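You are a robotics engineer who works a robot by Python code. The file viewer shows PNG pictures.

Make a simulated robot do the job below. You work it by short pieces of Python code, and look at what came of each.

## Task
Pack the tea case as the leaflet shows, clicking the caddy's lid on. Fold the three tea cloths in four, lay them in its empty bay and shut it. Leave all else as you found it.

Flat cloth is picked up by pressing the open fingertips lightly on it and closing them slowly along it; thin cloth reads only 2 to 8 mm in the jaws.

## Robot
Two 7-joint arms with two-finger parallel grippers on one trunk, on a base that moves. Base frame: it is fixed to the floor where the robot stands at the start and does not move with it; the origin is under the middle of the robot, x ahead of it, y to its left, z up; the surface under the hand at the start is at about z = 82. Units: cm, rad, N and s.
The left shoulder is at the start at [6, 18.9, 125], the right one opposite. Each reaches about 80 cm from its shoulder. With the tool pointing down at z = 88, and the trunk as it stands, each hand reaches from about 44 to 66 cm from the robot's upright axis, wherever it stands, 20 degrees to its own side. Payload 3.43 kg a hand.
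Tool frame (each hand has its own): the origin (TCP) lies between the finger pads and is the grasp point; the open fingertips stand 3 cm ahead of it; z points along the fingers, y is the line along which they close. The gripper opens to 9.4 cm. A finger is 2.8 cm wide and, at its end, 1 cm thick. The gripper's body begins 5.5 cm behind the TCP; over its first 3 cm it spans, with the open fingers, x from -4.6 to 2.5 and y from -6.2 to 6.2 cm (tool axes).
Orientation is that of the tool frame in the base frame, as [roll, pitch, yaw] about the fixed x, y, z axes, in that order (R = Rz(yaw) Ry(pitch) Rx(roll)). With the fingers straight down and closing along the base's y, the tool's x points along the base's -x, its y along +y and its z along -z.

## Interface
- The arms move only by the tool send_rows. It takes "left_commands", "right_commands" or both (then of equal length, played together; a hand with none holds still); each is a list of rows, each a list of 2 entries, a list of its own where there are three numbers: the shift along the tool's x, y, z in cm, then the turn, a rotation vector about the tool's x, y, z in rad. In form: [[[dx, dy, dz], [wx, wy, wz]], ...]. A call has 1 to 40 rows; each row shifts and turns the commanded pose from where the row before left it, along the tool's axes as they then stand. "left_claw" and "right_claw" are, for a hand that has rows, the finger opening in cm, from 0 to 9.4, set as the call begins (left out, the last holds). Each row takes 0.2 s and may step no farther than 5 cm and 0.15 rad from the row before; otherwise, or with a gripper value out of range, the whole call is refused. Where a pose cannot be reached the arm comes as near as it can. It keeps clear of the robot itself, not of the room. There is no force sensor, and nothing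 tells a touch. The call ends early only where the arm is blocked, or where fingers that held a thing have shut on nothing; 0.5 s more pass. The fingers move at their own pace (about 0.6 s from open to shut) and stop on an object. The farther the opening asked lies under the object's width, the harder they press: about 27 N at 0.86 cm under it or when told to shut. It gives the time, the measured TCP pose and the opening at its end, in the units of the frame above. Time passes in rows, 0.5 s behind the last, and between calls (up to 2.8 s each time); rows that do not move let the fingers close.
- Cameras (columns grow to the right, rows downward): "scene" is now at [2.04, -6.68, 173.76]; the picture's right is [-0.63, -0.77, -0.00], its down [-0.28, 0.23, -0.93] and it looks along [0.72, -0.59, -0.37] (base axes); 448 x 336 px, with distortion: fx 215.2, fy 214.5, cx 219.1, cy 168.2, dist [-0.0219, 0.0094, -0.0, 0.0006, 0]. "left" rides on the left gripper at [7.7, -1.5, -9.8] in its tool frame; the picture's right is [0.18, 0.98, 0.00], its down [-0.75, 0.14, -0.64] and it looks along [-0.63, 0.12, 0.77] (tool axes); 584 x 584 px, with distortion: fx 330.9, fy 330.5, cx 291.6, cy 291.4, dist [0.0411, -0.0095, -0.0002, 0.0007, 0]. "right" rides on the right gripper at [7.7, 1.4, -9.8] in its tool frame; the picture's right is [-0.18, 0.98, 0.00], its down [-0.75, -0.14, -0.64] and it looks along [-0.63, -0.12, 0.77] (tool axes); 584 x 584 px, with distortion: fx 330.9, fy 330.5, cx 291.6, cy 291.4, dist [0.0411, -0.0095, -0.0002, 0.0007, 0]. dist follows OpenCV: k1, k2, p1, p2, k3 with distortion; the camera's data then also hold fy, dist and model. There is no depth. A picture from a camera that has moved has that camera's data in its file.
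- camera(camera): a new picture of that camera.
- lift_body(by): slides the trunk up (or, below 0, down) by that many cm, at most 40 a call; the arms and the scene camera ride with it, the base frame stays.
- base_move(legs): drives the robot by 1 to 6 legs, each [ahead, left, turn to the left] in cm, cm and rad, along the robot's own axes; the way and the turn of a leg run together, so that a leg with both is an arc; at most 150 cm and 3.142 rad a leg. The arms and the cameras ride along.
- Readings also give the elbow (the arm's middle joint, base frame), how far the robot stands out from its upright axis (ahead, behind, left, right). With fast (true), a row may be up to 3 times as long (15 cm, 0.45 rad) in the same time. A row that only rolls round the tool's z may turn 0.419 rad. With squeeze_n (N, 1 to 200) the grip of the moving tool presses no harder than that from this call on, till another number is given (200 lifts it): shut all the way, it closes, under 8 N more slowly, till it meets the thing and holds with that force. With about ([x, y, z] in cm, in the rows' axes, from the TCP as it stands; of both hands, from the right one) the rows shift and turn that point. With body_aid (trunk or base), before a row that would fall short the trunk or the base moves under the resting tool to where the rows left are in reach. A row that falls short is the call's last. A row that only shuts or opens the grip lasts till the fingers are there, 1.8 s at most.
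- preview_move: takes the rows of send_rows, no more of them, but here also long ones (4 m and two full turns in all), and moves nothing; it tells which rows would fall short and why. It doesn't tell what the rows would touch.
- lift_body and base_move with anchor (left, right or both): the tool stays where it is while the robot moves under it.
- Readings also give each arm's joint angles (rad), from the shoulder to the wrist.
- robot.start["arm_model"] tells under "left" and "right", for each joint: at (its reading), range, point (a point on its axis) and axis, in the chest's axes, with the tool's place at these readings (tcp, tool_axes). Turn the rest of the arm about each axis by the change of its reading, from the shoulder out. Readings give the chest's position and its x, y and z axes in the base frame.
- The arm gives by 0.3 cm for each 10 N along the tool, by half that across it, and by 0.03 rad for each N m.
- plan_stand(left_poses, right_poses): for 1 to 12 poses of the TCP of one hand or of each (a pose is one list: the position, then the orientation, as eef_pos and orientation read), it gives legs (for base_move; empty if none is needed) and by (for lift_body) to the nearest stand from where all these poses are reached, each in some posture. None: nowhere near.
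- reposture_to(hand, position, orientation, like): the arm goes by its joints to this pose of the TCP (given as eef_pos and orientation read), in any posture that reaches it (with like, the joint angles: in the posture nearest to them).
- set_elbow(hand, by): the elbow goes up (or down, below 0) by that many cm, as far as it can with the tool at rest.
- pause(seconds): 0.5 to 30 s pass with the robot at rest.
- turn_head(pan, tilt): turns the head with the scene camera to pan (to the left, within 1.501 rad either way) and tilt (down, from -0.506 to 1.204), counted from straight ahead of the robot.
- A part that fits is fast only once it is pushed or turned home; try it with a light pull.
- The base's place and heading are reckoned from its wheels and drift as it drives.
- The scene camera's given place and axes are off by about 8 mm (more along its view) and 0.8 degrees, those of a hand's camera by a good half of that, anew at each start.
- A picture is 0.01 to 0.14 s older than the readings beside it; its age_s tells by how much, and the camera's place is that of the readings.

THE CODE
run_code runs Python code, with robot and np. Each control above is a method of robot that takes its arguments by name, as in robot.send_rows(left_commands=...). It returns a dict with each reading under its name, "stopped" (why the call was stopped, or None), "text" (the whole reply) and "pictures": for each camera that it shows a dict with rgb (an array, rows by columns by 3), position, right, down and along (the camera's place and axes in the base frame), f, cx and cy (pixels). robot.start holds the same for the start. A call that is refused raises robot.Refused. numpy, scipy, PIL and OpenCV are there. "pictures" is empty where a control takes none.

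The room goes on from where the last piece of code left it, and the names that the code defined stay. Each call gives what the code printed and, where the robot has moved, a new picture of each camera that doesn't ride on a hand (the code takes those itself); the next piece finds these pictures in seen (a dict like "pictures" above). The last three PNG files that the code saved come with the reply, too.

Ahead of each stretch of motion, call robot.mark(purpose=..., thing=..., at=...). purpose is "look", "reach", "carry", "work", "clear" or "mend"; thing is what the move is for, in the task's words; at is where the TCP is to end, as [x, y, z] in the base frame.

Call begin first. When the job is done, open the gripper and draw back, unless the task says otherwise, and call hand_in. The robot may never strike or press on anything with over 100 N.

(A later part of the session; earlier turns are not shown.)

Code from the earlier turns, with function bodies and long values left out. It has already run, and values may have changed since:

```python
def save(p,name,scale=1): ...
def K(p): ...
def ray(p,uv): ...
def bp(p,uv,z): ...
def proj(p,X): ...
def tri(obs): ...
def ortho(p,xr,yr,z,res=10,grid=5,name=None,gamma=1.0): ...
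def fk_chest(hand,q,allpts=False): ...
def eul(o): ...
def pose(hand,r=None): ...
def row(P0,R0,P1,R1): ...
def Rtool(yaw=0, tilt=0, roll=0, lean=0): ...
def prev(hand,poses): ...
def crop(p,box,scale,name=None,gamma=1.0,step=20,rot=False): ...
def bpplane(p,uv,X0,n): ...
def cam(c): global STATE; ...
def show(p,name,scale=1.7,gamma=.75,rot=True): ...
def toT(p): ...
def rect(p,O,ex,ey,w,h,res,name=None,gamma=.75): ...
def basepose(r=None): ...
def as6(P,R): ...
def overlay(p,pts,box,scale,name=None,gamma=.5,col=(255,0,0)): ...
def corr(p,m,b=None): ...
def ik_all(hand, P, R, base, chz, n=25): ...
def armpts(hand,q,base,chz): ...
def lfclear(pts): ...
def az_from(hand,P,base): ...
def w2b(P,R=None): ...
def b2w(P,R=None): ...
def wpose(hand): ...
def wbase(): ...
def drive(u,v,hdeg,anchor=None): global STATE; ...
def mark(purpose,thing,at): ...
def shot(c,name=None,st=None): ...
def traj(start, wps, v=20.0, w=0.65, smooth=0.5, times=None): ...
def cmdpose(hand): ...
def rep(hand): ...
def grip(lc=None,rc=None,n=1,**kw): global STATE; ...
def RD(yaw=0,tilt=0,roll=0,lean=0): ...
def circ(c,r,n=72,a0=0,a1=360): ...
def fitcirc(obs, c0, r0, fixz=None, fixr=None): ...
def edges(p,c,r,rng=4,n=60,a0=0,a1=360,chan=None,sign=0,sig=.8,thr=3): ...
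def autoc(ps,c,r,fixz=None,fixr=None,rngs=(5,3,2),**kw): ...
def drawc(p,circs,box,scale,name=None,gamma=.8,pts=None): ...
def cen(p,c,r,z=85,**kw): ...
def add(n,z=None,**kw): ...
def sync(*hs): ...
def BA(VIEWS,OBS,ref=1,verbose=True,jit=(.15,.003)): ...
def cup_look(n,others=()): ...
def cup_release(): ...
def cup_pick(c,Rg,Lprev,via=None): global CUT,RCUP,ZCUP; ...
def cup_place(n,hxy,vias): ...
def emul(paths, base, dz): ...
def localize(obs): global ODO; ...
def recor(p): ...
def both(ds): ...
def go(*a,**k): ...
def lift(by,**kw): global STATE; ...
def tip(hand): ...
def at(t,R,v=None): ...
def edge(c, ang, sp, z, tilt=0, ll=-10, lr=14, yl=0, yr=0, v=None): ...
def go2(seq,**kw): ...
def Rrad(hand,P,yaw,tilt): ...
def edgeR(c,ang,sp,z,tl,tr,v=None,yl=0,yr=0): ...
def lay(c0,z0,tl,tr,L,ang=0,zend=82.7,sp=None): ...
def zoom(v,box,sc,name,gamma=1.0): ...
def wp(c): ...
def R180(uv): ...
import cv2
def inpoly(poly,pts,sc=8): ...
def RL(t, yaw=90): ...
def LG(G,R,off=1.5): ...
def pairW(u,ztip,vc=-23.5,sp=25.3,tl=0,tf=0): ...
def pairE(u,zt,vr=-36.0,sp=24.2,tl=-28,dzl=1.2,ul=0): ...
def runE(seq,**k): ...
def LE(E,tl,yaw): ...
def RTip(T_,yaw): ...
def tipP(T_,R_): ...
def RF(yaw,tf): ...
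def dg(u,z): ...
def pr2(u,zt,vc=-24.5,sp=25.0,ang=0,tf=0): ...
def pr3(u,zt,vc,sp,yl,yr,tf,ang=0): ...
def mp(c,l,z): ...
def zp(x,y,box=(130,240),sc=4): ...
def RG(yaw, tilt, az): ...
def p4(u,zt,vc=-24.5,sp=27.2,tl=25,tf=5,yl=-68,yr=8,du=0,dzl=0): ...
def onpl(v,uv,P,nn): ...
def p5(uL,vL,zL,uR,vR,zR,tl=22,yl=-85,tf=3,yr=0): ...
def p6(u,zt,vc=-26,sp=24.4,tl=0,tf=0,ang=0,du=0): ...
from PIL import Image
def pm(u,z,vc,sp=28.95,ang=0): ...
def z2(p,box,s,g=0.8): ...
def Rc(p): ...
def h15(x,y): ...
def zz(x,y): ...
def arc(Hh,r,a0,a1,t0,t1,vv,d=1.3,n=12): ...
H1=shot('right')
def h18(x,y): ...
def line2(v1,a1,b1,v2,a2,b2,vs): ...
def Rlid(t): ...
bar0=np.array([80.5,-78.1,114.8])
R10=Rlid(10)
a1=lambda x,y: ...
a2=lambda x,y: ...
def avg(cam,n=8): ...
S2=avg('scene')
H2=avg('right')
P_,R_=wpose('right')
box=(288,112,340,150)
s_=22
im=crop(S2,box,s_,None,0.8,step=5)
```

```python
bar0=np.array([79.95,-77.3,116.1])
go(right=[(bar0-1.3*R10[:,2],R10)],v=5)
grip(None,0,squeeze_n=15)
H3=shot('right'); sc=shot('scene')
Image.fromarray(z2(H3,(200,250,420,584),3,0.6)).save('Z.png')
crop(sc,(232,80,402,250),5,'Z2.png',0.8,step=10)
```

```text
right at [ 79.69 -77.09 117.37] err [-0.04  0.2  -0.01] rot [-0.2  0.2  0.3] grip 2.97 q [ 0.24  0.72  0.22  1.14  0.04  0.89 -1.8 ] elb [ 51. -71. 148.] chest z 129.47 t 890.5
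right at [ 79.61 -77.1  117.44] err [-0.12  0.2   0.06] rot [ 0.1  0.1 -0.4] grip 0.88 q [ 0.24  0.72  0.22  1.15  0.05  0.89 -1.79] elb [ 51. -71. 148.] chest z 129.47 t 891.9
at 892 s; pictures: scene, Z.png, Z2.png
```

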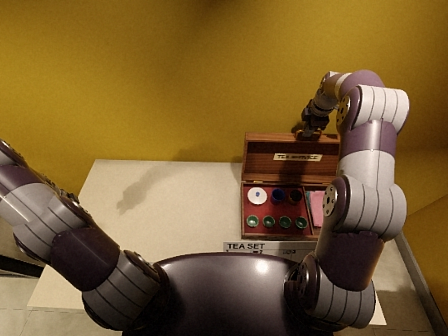

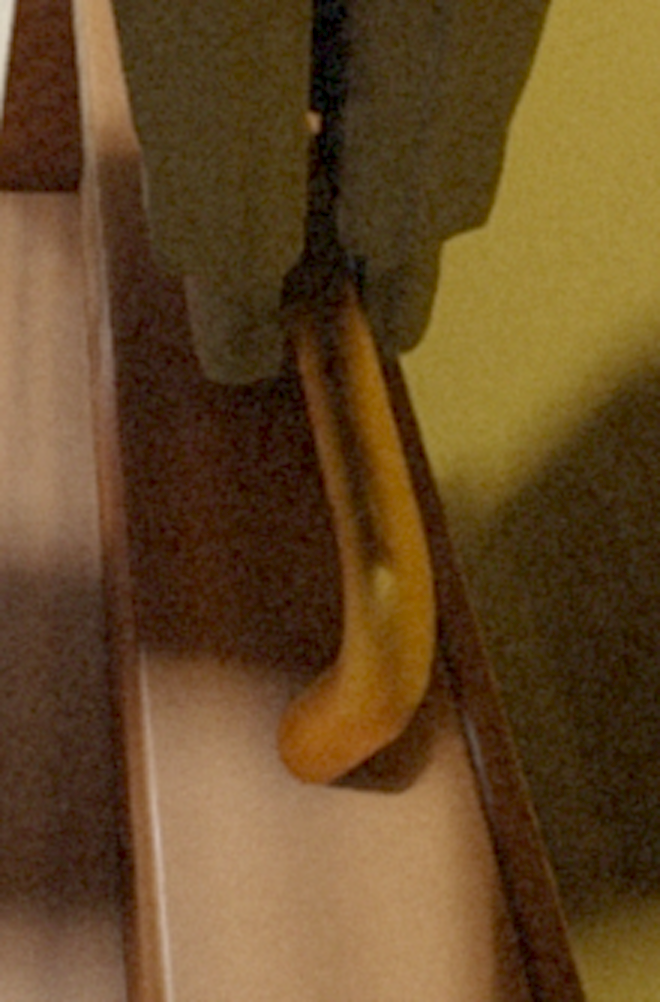

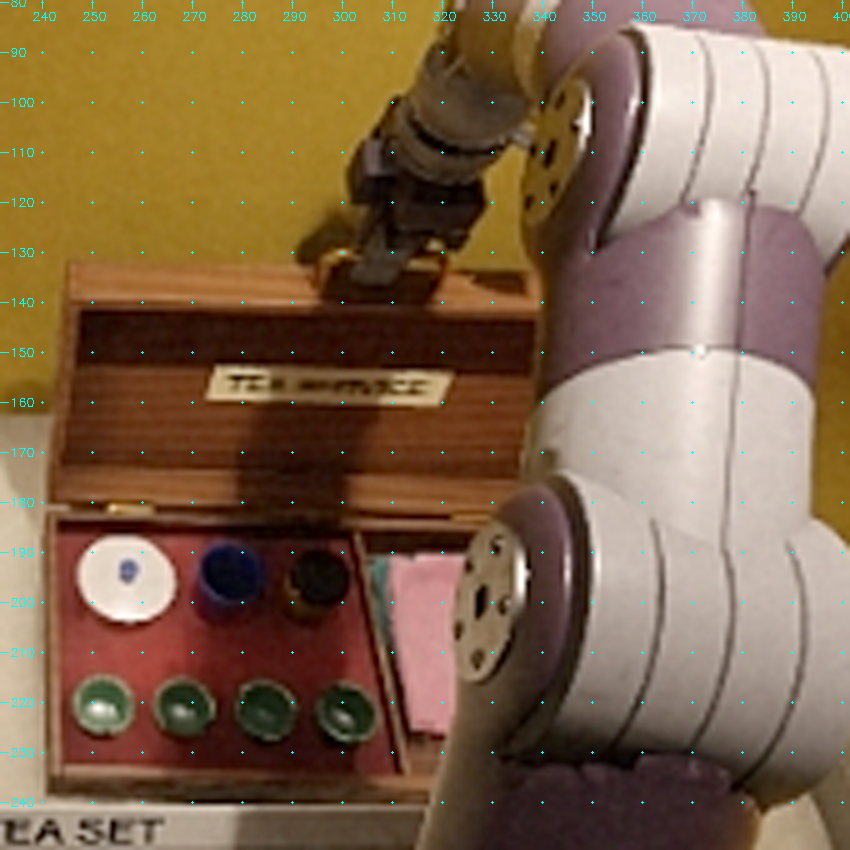

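```python
eu=np.array([np.cos(np.radians(-2)),np.sin(np.radians(-2)),0])
HG=np.array([74.65,-77.3+0.185,87.8]); rr=28.8
def lidpose(a,r=None,d=1.3):
    r=r or rr
    t=np.interp(a,[30,60,100.6],[-14,-4,10]); R_=Rlid(t)
    bar=HG-eu*r*np.cos(np.radians(a))+np.array([0,0,r*np.sin(np.radians(a))])
    return bar-d*R_[:,2],R_
print(lidpose(100.6)[0],cmdpose('right')[0],lidpose(4.5)[0])
mark('work','tea case lid',lidpose(4.5)[0])
go(right=[lidpose(a) for a in np.arange(96,35,-5)],v=11)
H4=shot('right'); sc=shot('scene')
show(H4,'R.png',1.5,0.75)
crop(sc,(212,110,402,290),5,'Z2.png',0.8,step=10)
```

```text
[ 79.71896651 -77.29201221 117.38878813] [ 79.72439489 -77.2921217  117.38025008] [ 46.27057777 -76.12396874  91.3210064 ]
right at [ 51.67 -76.05 106.01] err [0.04 0.26 0.01] rot [-0.3 -0.2  0.4] grip 0.88 q [ 0.37  0.31  0.64  1.9  -0.15  0.49 -1.77] elb [ 45. -72. 151.] chest z 129.47 t 895.6
at 896 s; pictures: scene, R.png, Z2.png
```

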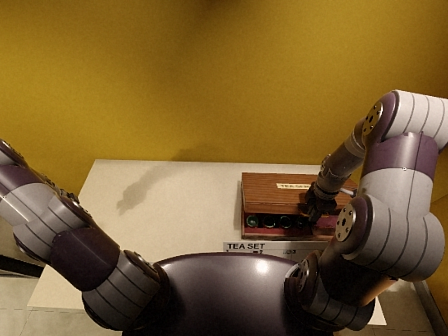

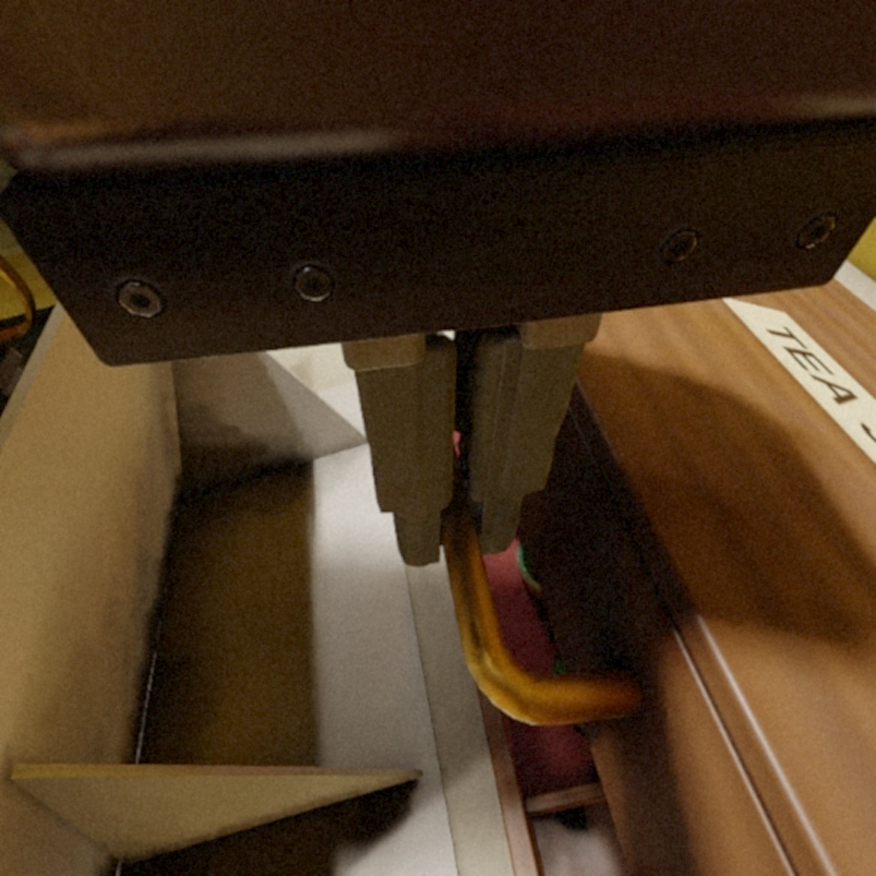

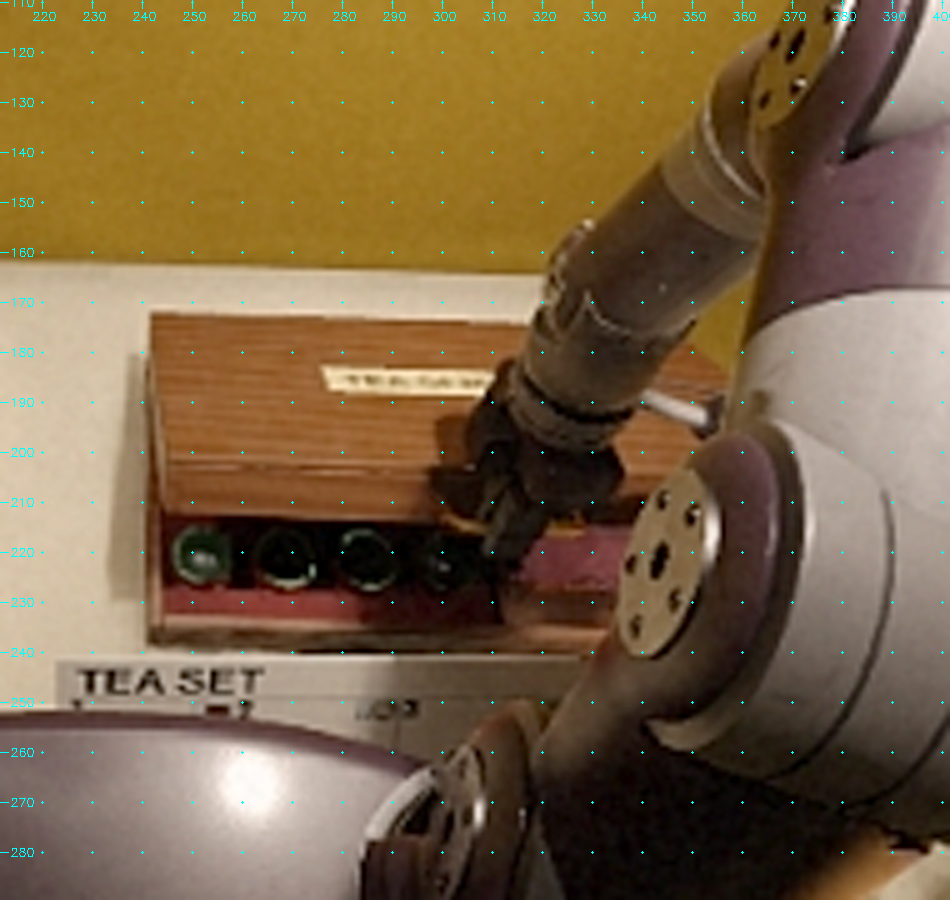

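```python
go(right=[lidpose(a) for a in (31,26,21,16)]+[lidpose(11)+(6,),lidpose(7.5)+(4,),lidpose(4.0)+(3,)],v=9)
H5=shot('right'); sc=shot('scene')
show(H5,'R.png',1.5,0.7)
crop(sc,(212,140,402,290),5,'Z2.png',0.8,step=10)
```

```text
right at [ 46.52 -75.93  91.54] err [0.27 0.19 0.47] rot [-0.  -0.4  0.4] grip 0.88 q [ 0.43  0.62  0.97  1.61 -0.52  0.18 -1.45] elb [ 49. -75. 139.] chest z 129.51 t 899.1
at 899 s; pictures: scene, R.png, Z2.png
```

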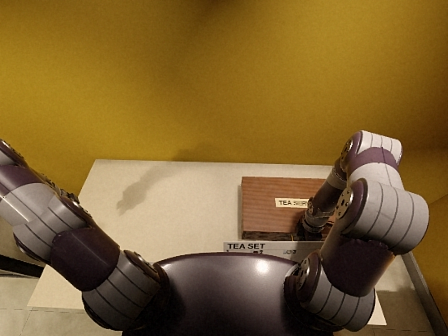

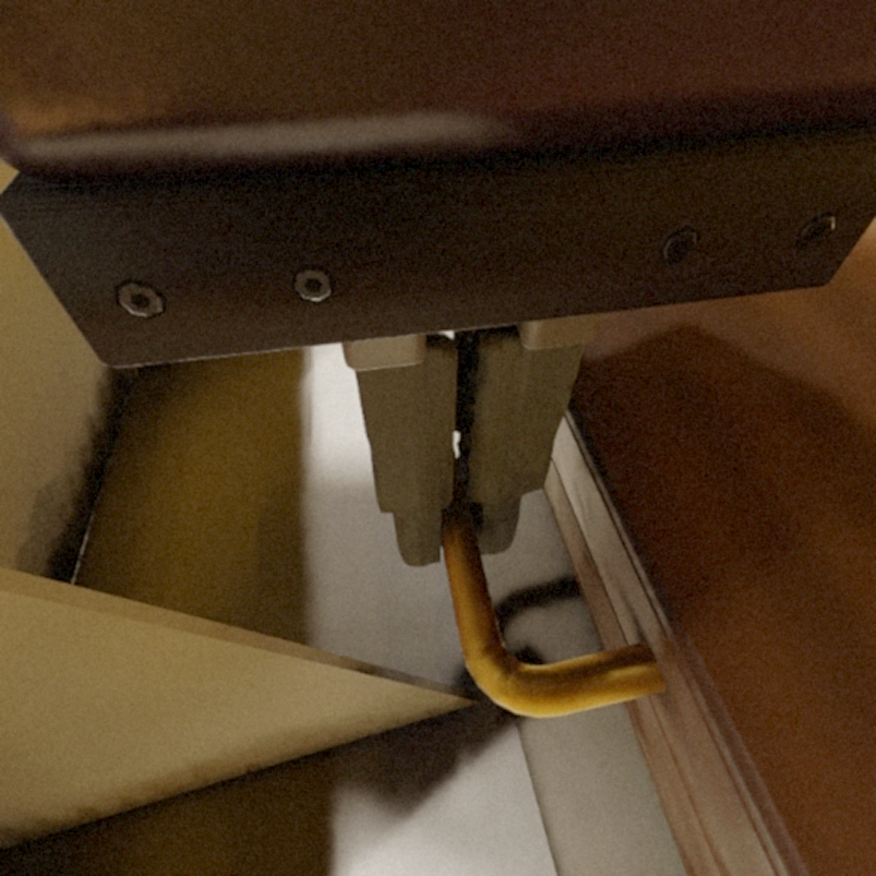

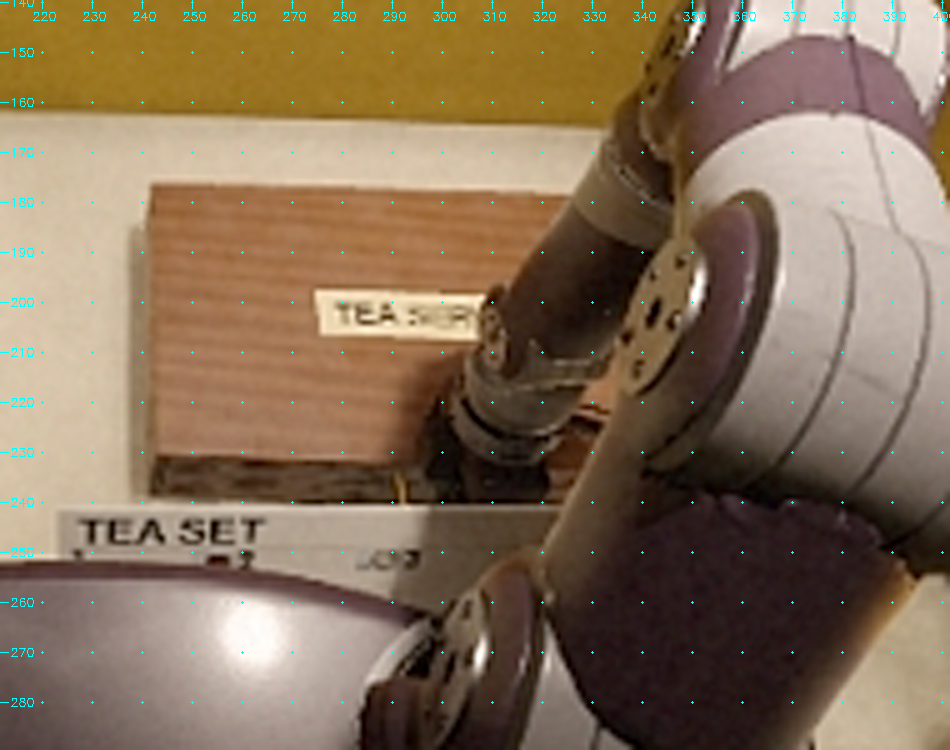

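```python
Pn,Rn=lidpose(4.0); Pn=Pn+[0.1,0,0.45]
mark('clear','tea case lid',(58,-84,116))
go(right=[(Pn,Rn,2)],rc=1.6,hold=2)
go(right=[(Pn-3*Rn[:,2],Rn,6),(Pn-9*Rn[:,2],Rn,12),((53,-82,108),Rlid(-8),16)])
H6=shot('right')
show(H6,'R.png',1.5,0.7)
sc=shot('scene'); crop(sc,(212,140,402,290),5,'Z2.png',0.8,step=10)
```

```text
right at [ 46.26 -75.96  91.56] err [-0.09  0.16  0.04] rot [ 0.   0.1 -0.1] grip 1.58 q [ 0.43  0.62  0.97  1.61 -0.51  0.19 -1.44] elb [ 49. -75. 139.] chest z 129.46 t 900.6
right at [ 52.92 -81.75 108.  ] err [-0.08  0.25  0.  ] rot [ 0.1 -0.2 -0. ] grip 1.58 q [ 0.53  0.34  0.54  1.86 -0.12  0.52 -1.95] elb [ 44. -75. 152.] chest z 129.46 t 904.1
at 904 s; pictures: scene, R.png, Z2.png
```

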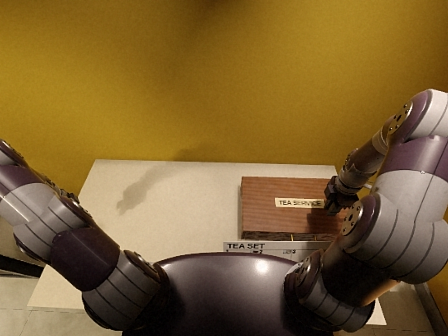

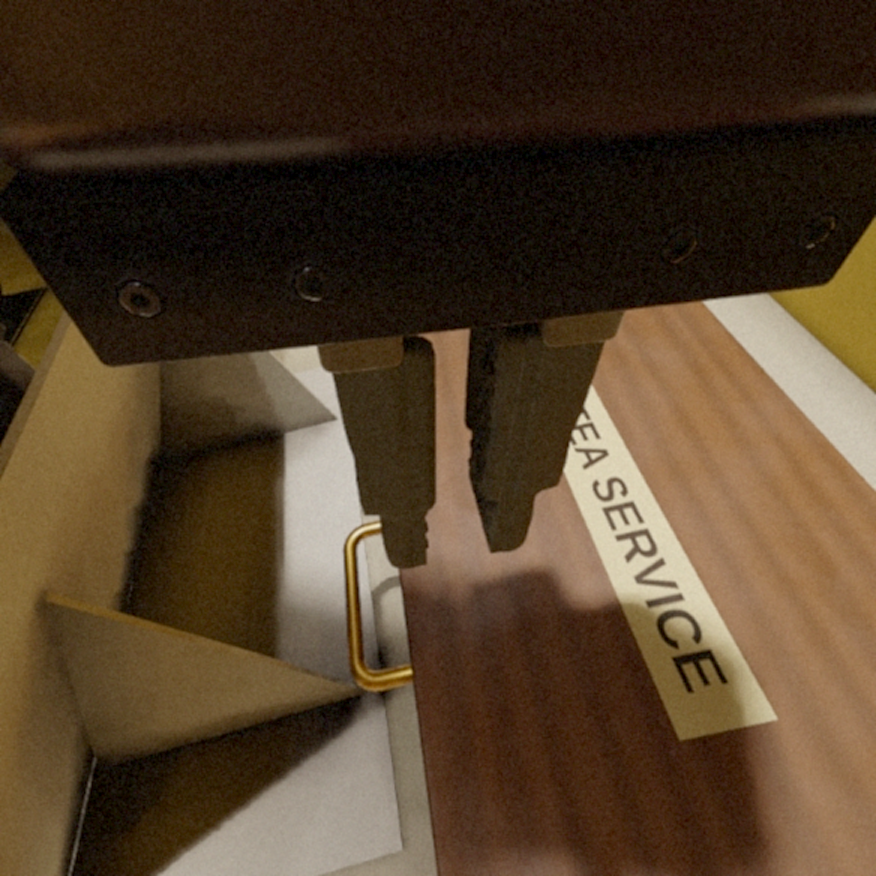

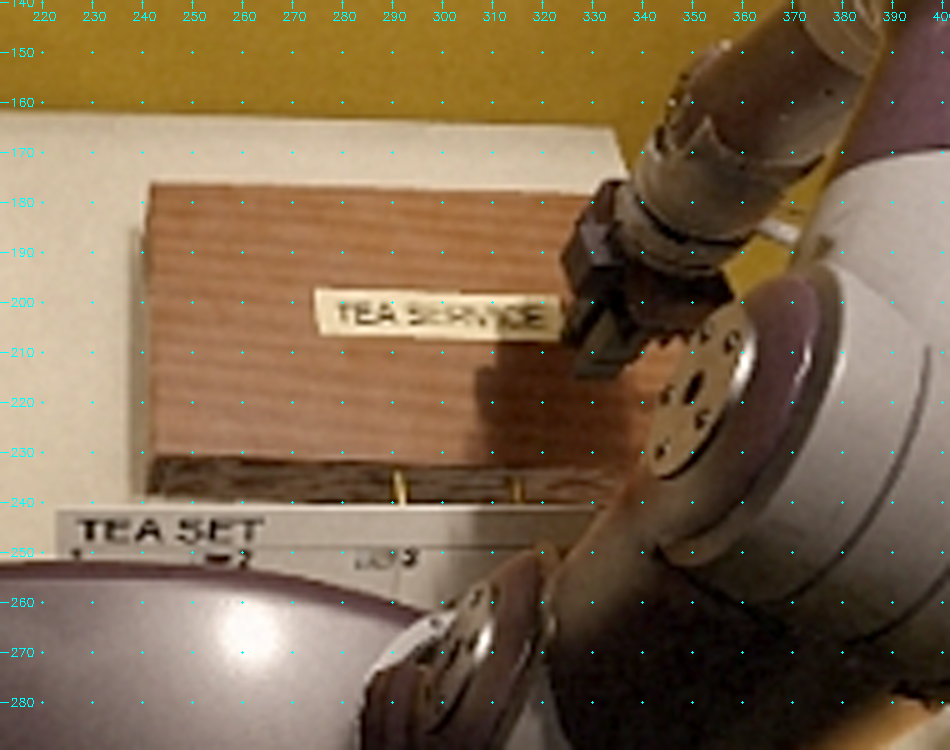

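```python
Image.fromarray(z2(H5,(350,300,560,584),3.6,0.6)).save('Z.png')
H6=avg('right',4)
print('top front edge',line2(H5,h15(570,410),h15(805,870),H6,h15(401,575),h15(438,870),(-78,-81,-84)))
for z in (93.2,93.6,94): print(z,'back edge',[np.round(bp(H6,h15(*q),z),2) for q in ((704,302),(872,482))],'front',[np.round(bp(H6,h15(*q),z),2) for q in ((401,575),(438,870))])
print('rest bar angle', np.degrees(np.arcsin((91.56-1.26-87.8)/28.8)))
```

```text
top front edge [array([ 49.44, -78.  ,  92.62]), array([ 49.34, -81.  ,  92.85]), array([ 49.24, -84.  ,  93.09])]
93.2 back edge [array([ 74.47, -62.96,  93.2 ]), array([ 74.14, -78.96,  93.2 ])] front [array([ 49.55, -77.41,  93.2 ]), array([ 49.02, -89.06,  93.2 ])]
93.6 back edge [array([ 74.11, -63.39,  93.6 ]), array([ 73.79, -79.13,  93.6 ])] front [array([ 49.6, -77.6,  93.6]), array([ 49.08, -89.06,  93.6 ])]
94 back edge [array([ 73.75, -63.81,  94.  ]), array([ 73.44, -79.29,  94.  ])] front [array([ 49.64, -77.79,  94.  ]), array([ 49.14, -89.05,  94.  ])]
rest bar angle 4.9798594189712295
at 904 s; pictures: Z.png
```

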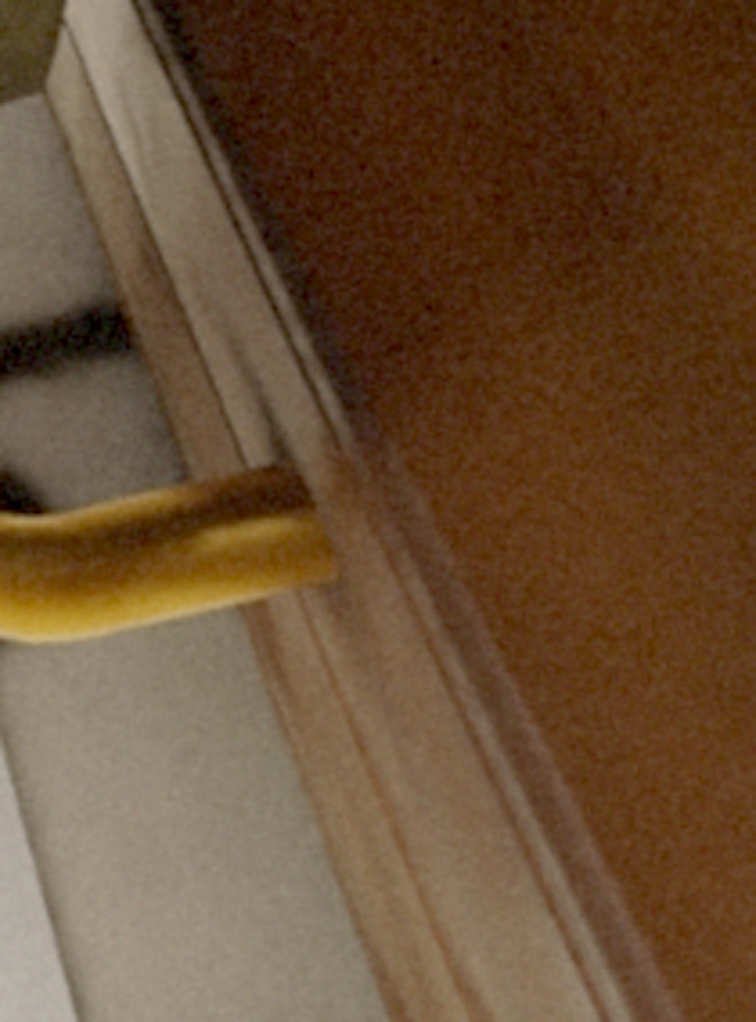

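```python
mark('clear','tea case lid',(52,-110,112))
go(right=[((53.5,-95,112),Rlid(-3)),((52,-110,112),RD(80))],left=[((52.5,8.5,102),RD(-55)),((51,10,104),RD(-55))],lc=9.0,rc=9.0,v=20,squeeze_n=200)
H7=shot('right'); sc=avg('scene',4)
show(H7,'R.png',1.5,0.7)
Image.fromarray(sc['rgb']).resize((1344,1008),Image.LANCZOS).save('S.png')
```

```text
left at [ 51.11   9.85 103.96] err [ 0.11 -0.15 -0.04] rot [ 0.2  0.2 -0.5] grip 8.98 q [ 0.99  1.06 -0.26  1.8  -0.01  0.54 -1.95] elb [ 42.  -4. 146.] chest z 129.49 t 907.4
right at [  51.99 -109.74  112.  ] err [-0.01  0.26 -0.  ] rot [ 0.1  0.1 -0.2] grip 8.95 q [ 1.06  0.83  0.21  1.15  0.    0.96 -2.45] elb [ 40. -89. 145.] chest z 129.49 t 907.4
at 907 s; pictures: scene, R.png, S.png
```

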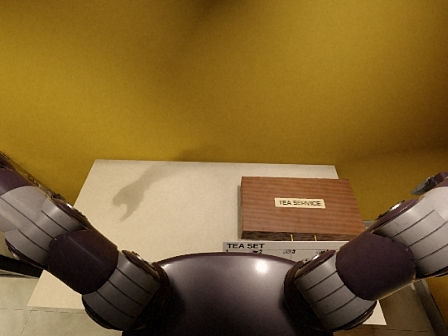

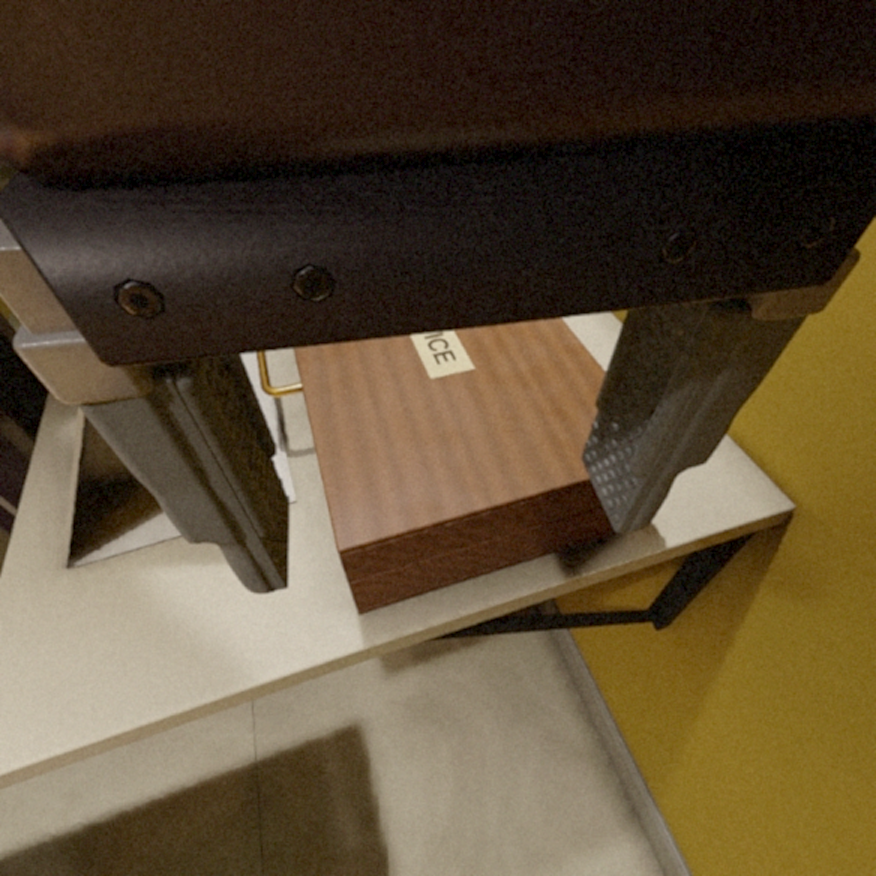

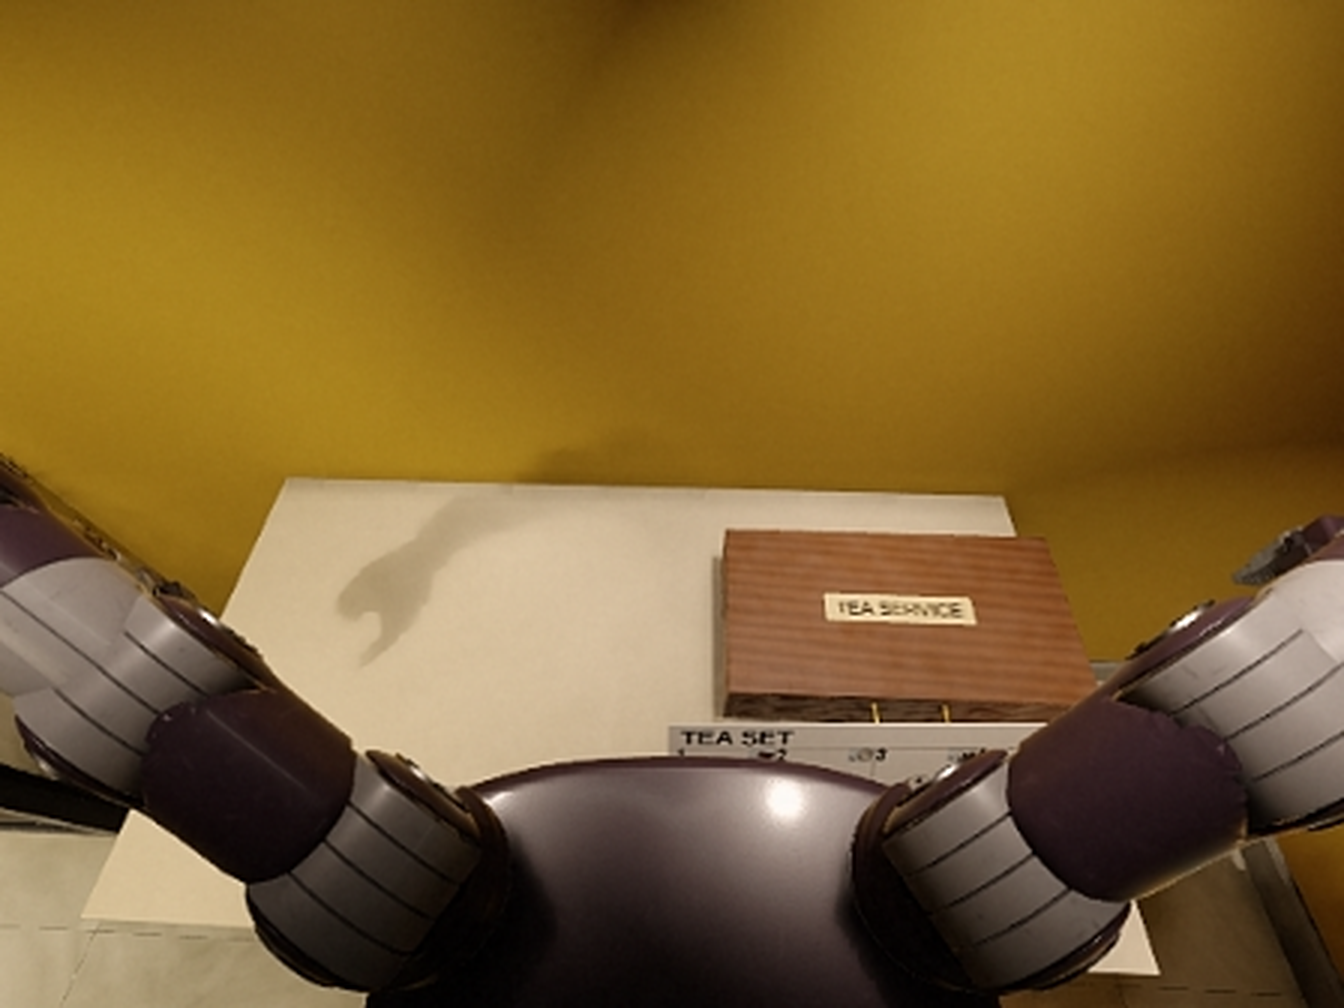

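Request:
hand_in()

```text
Handed in.
```

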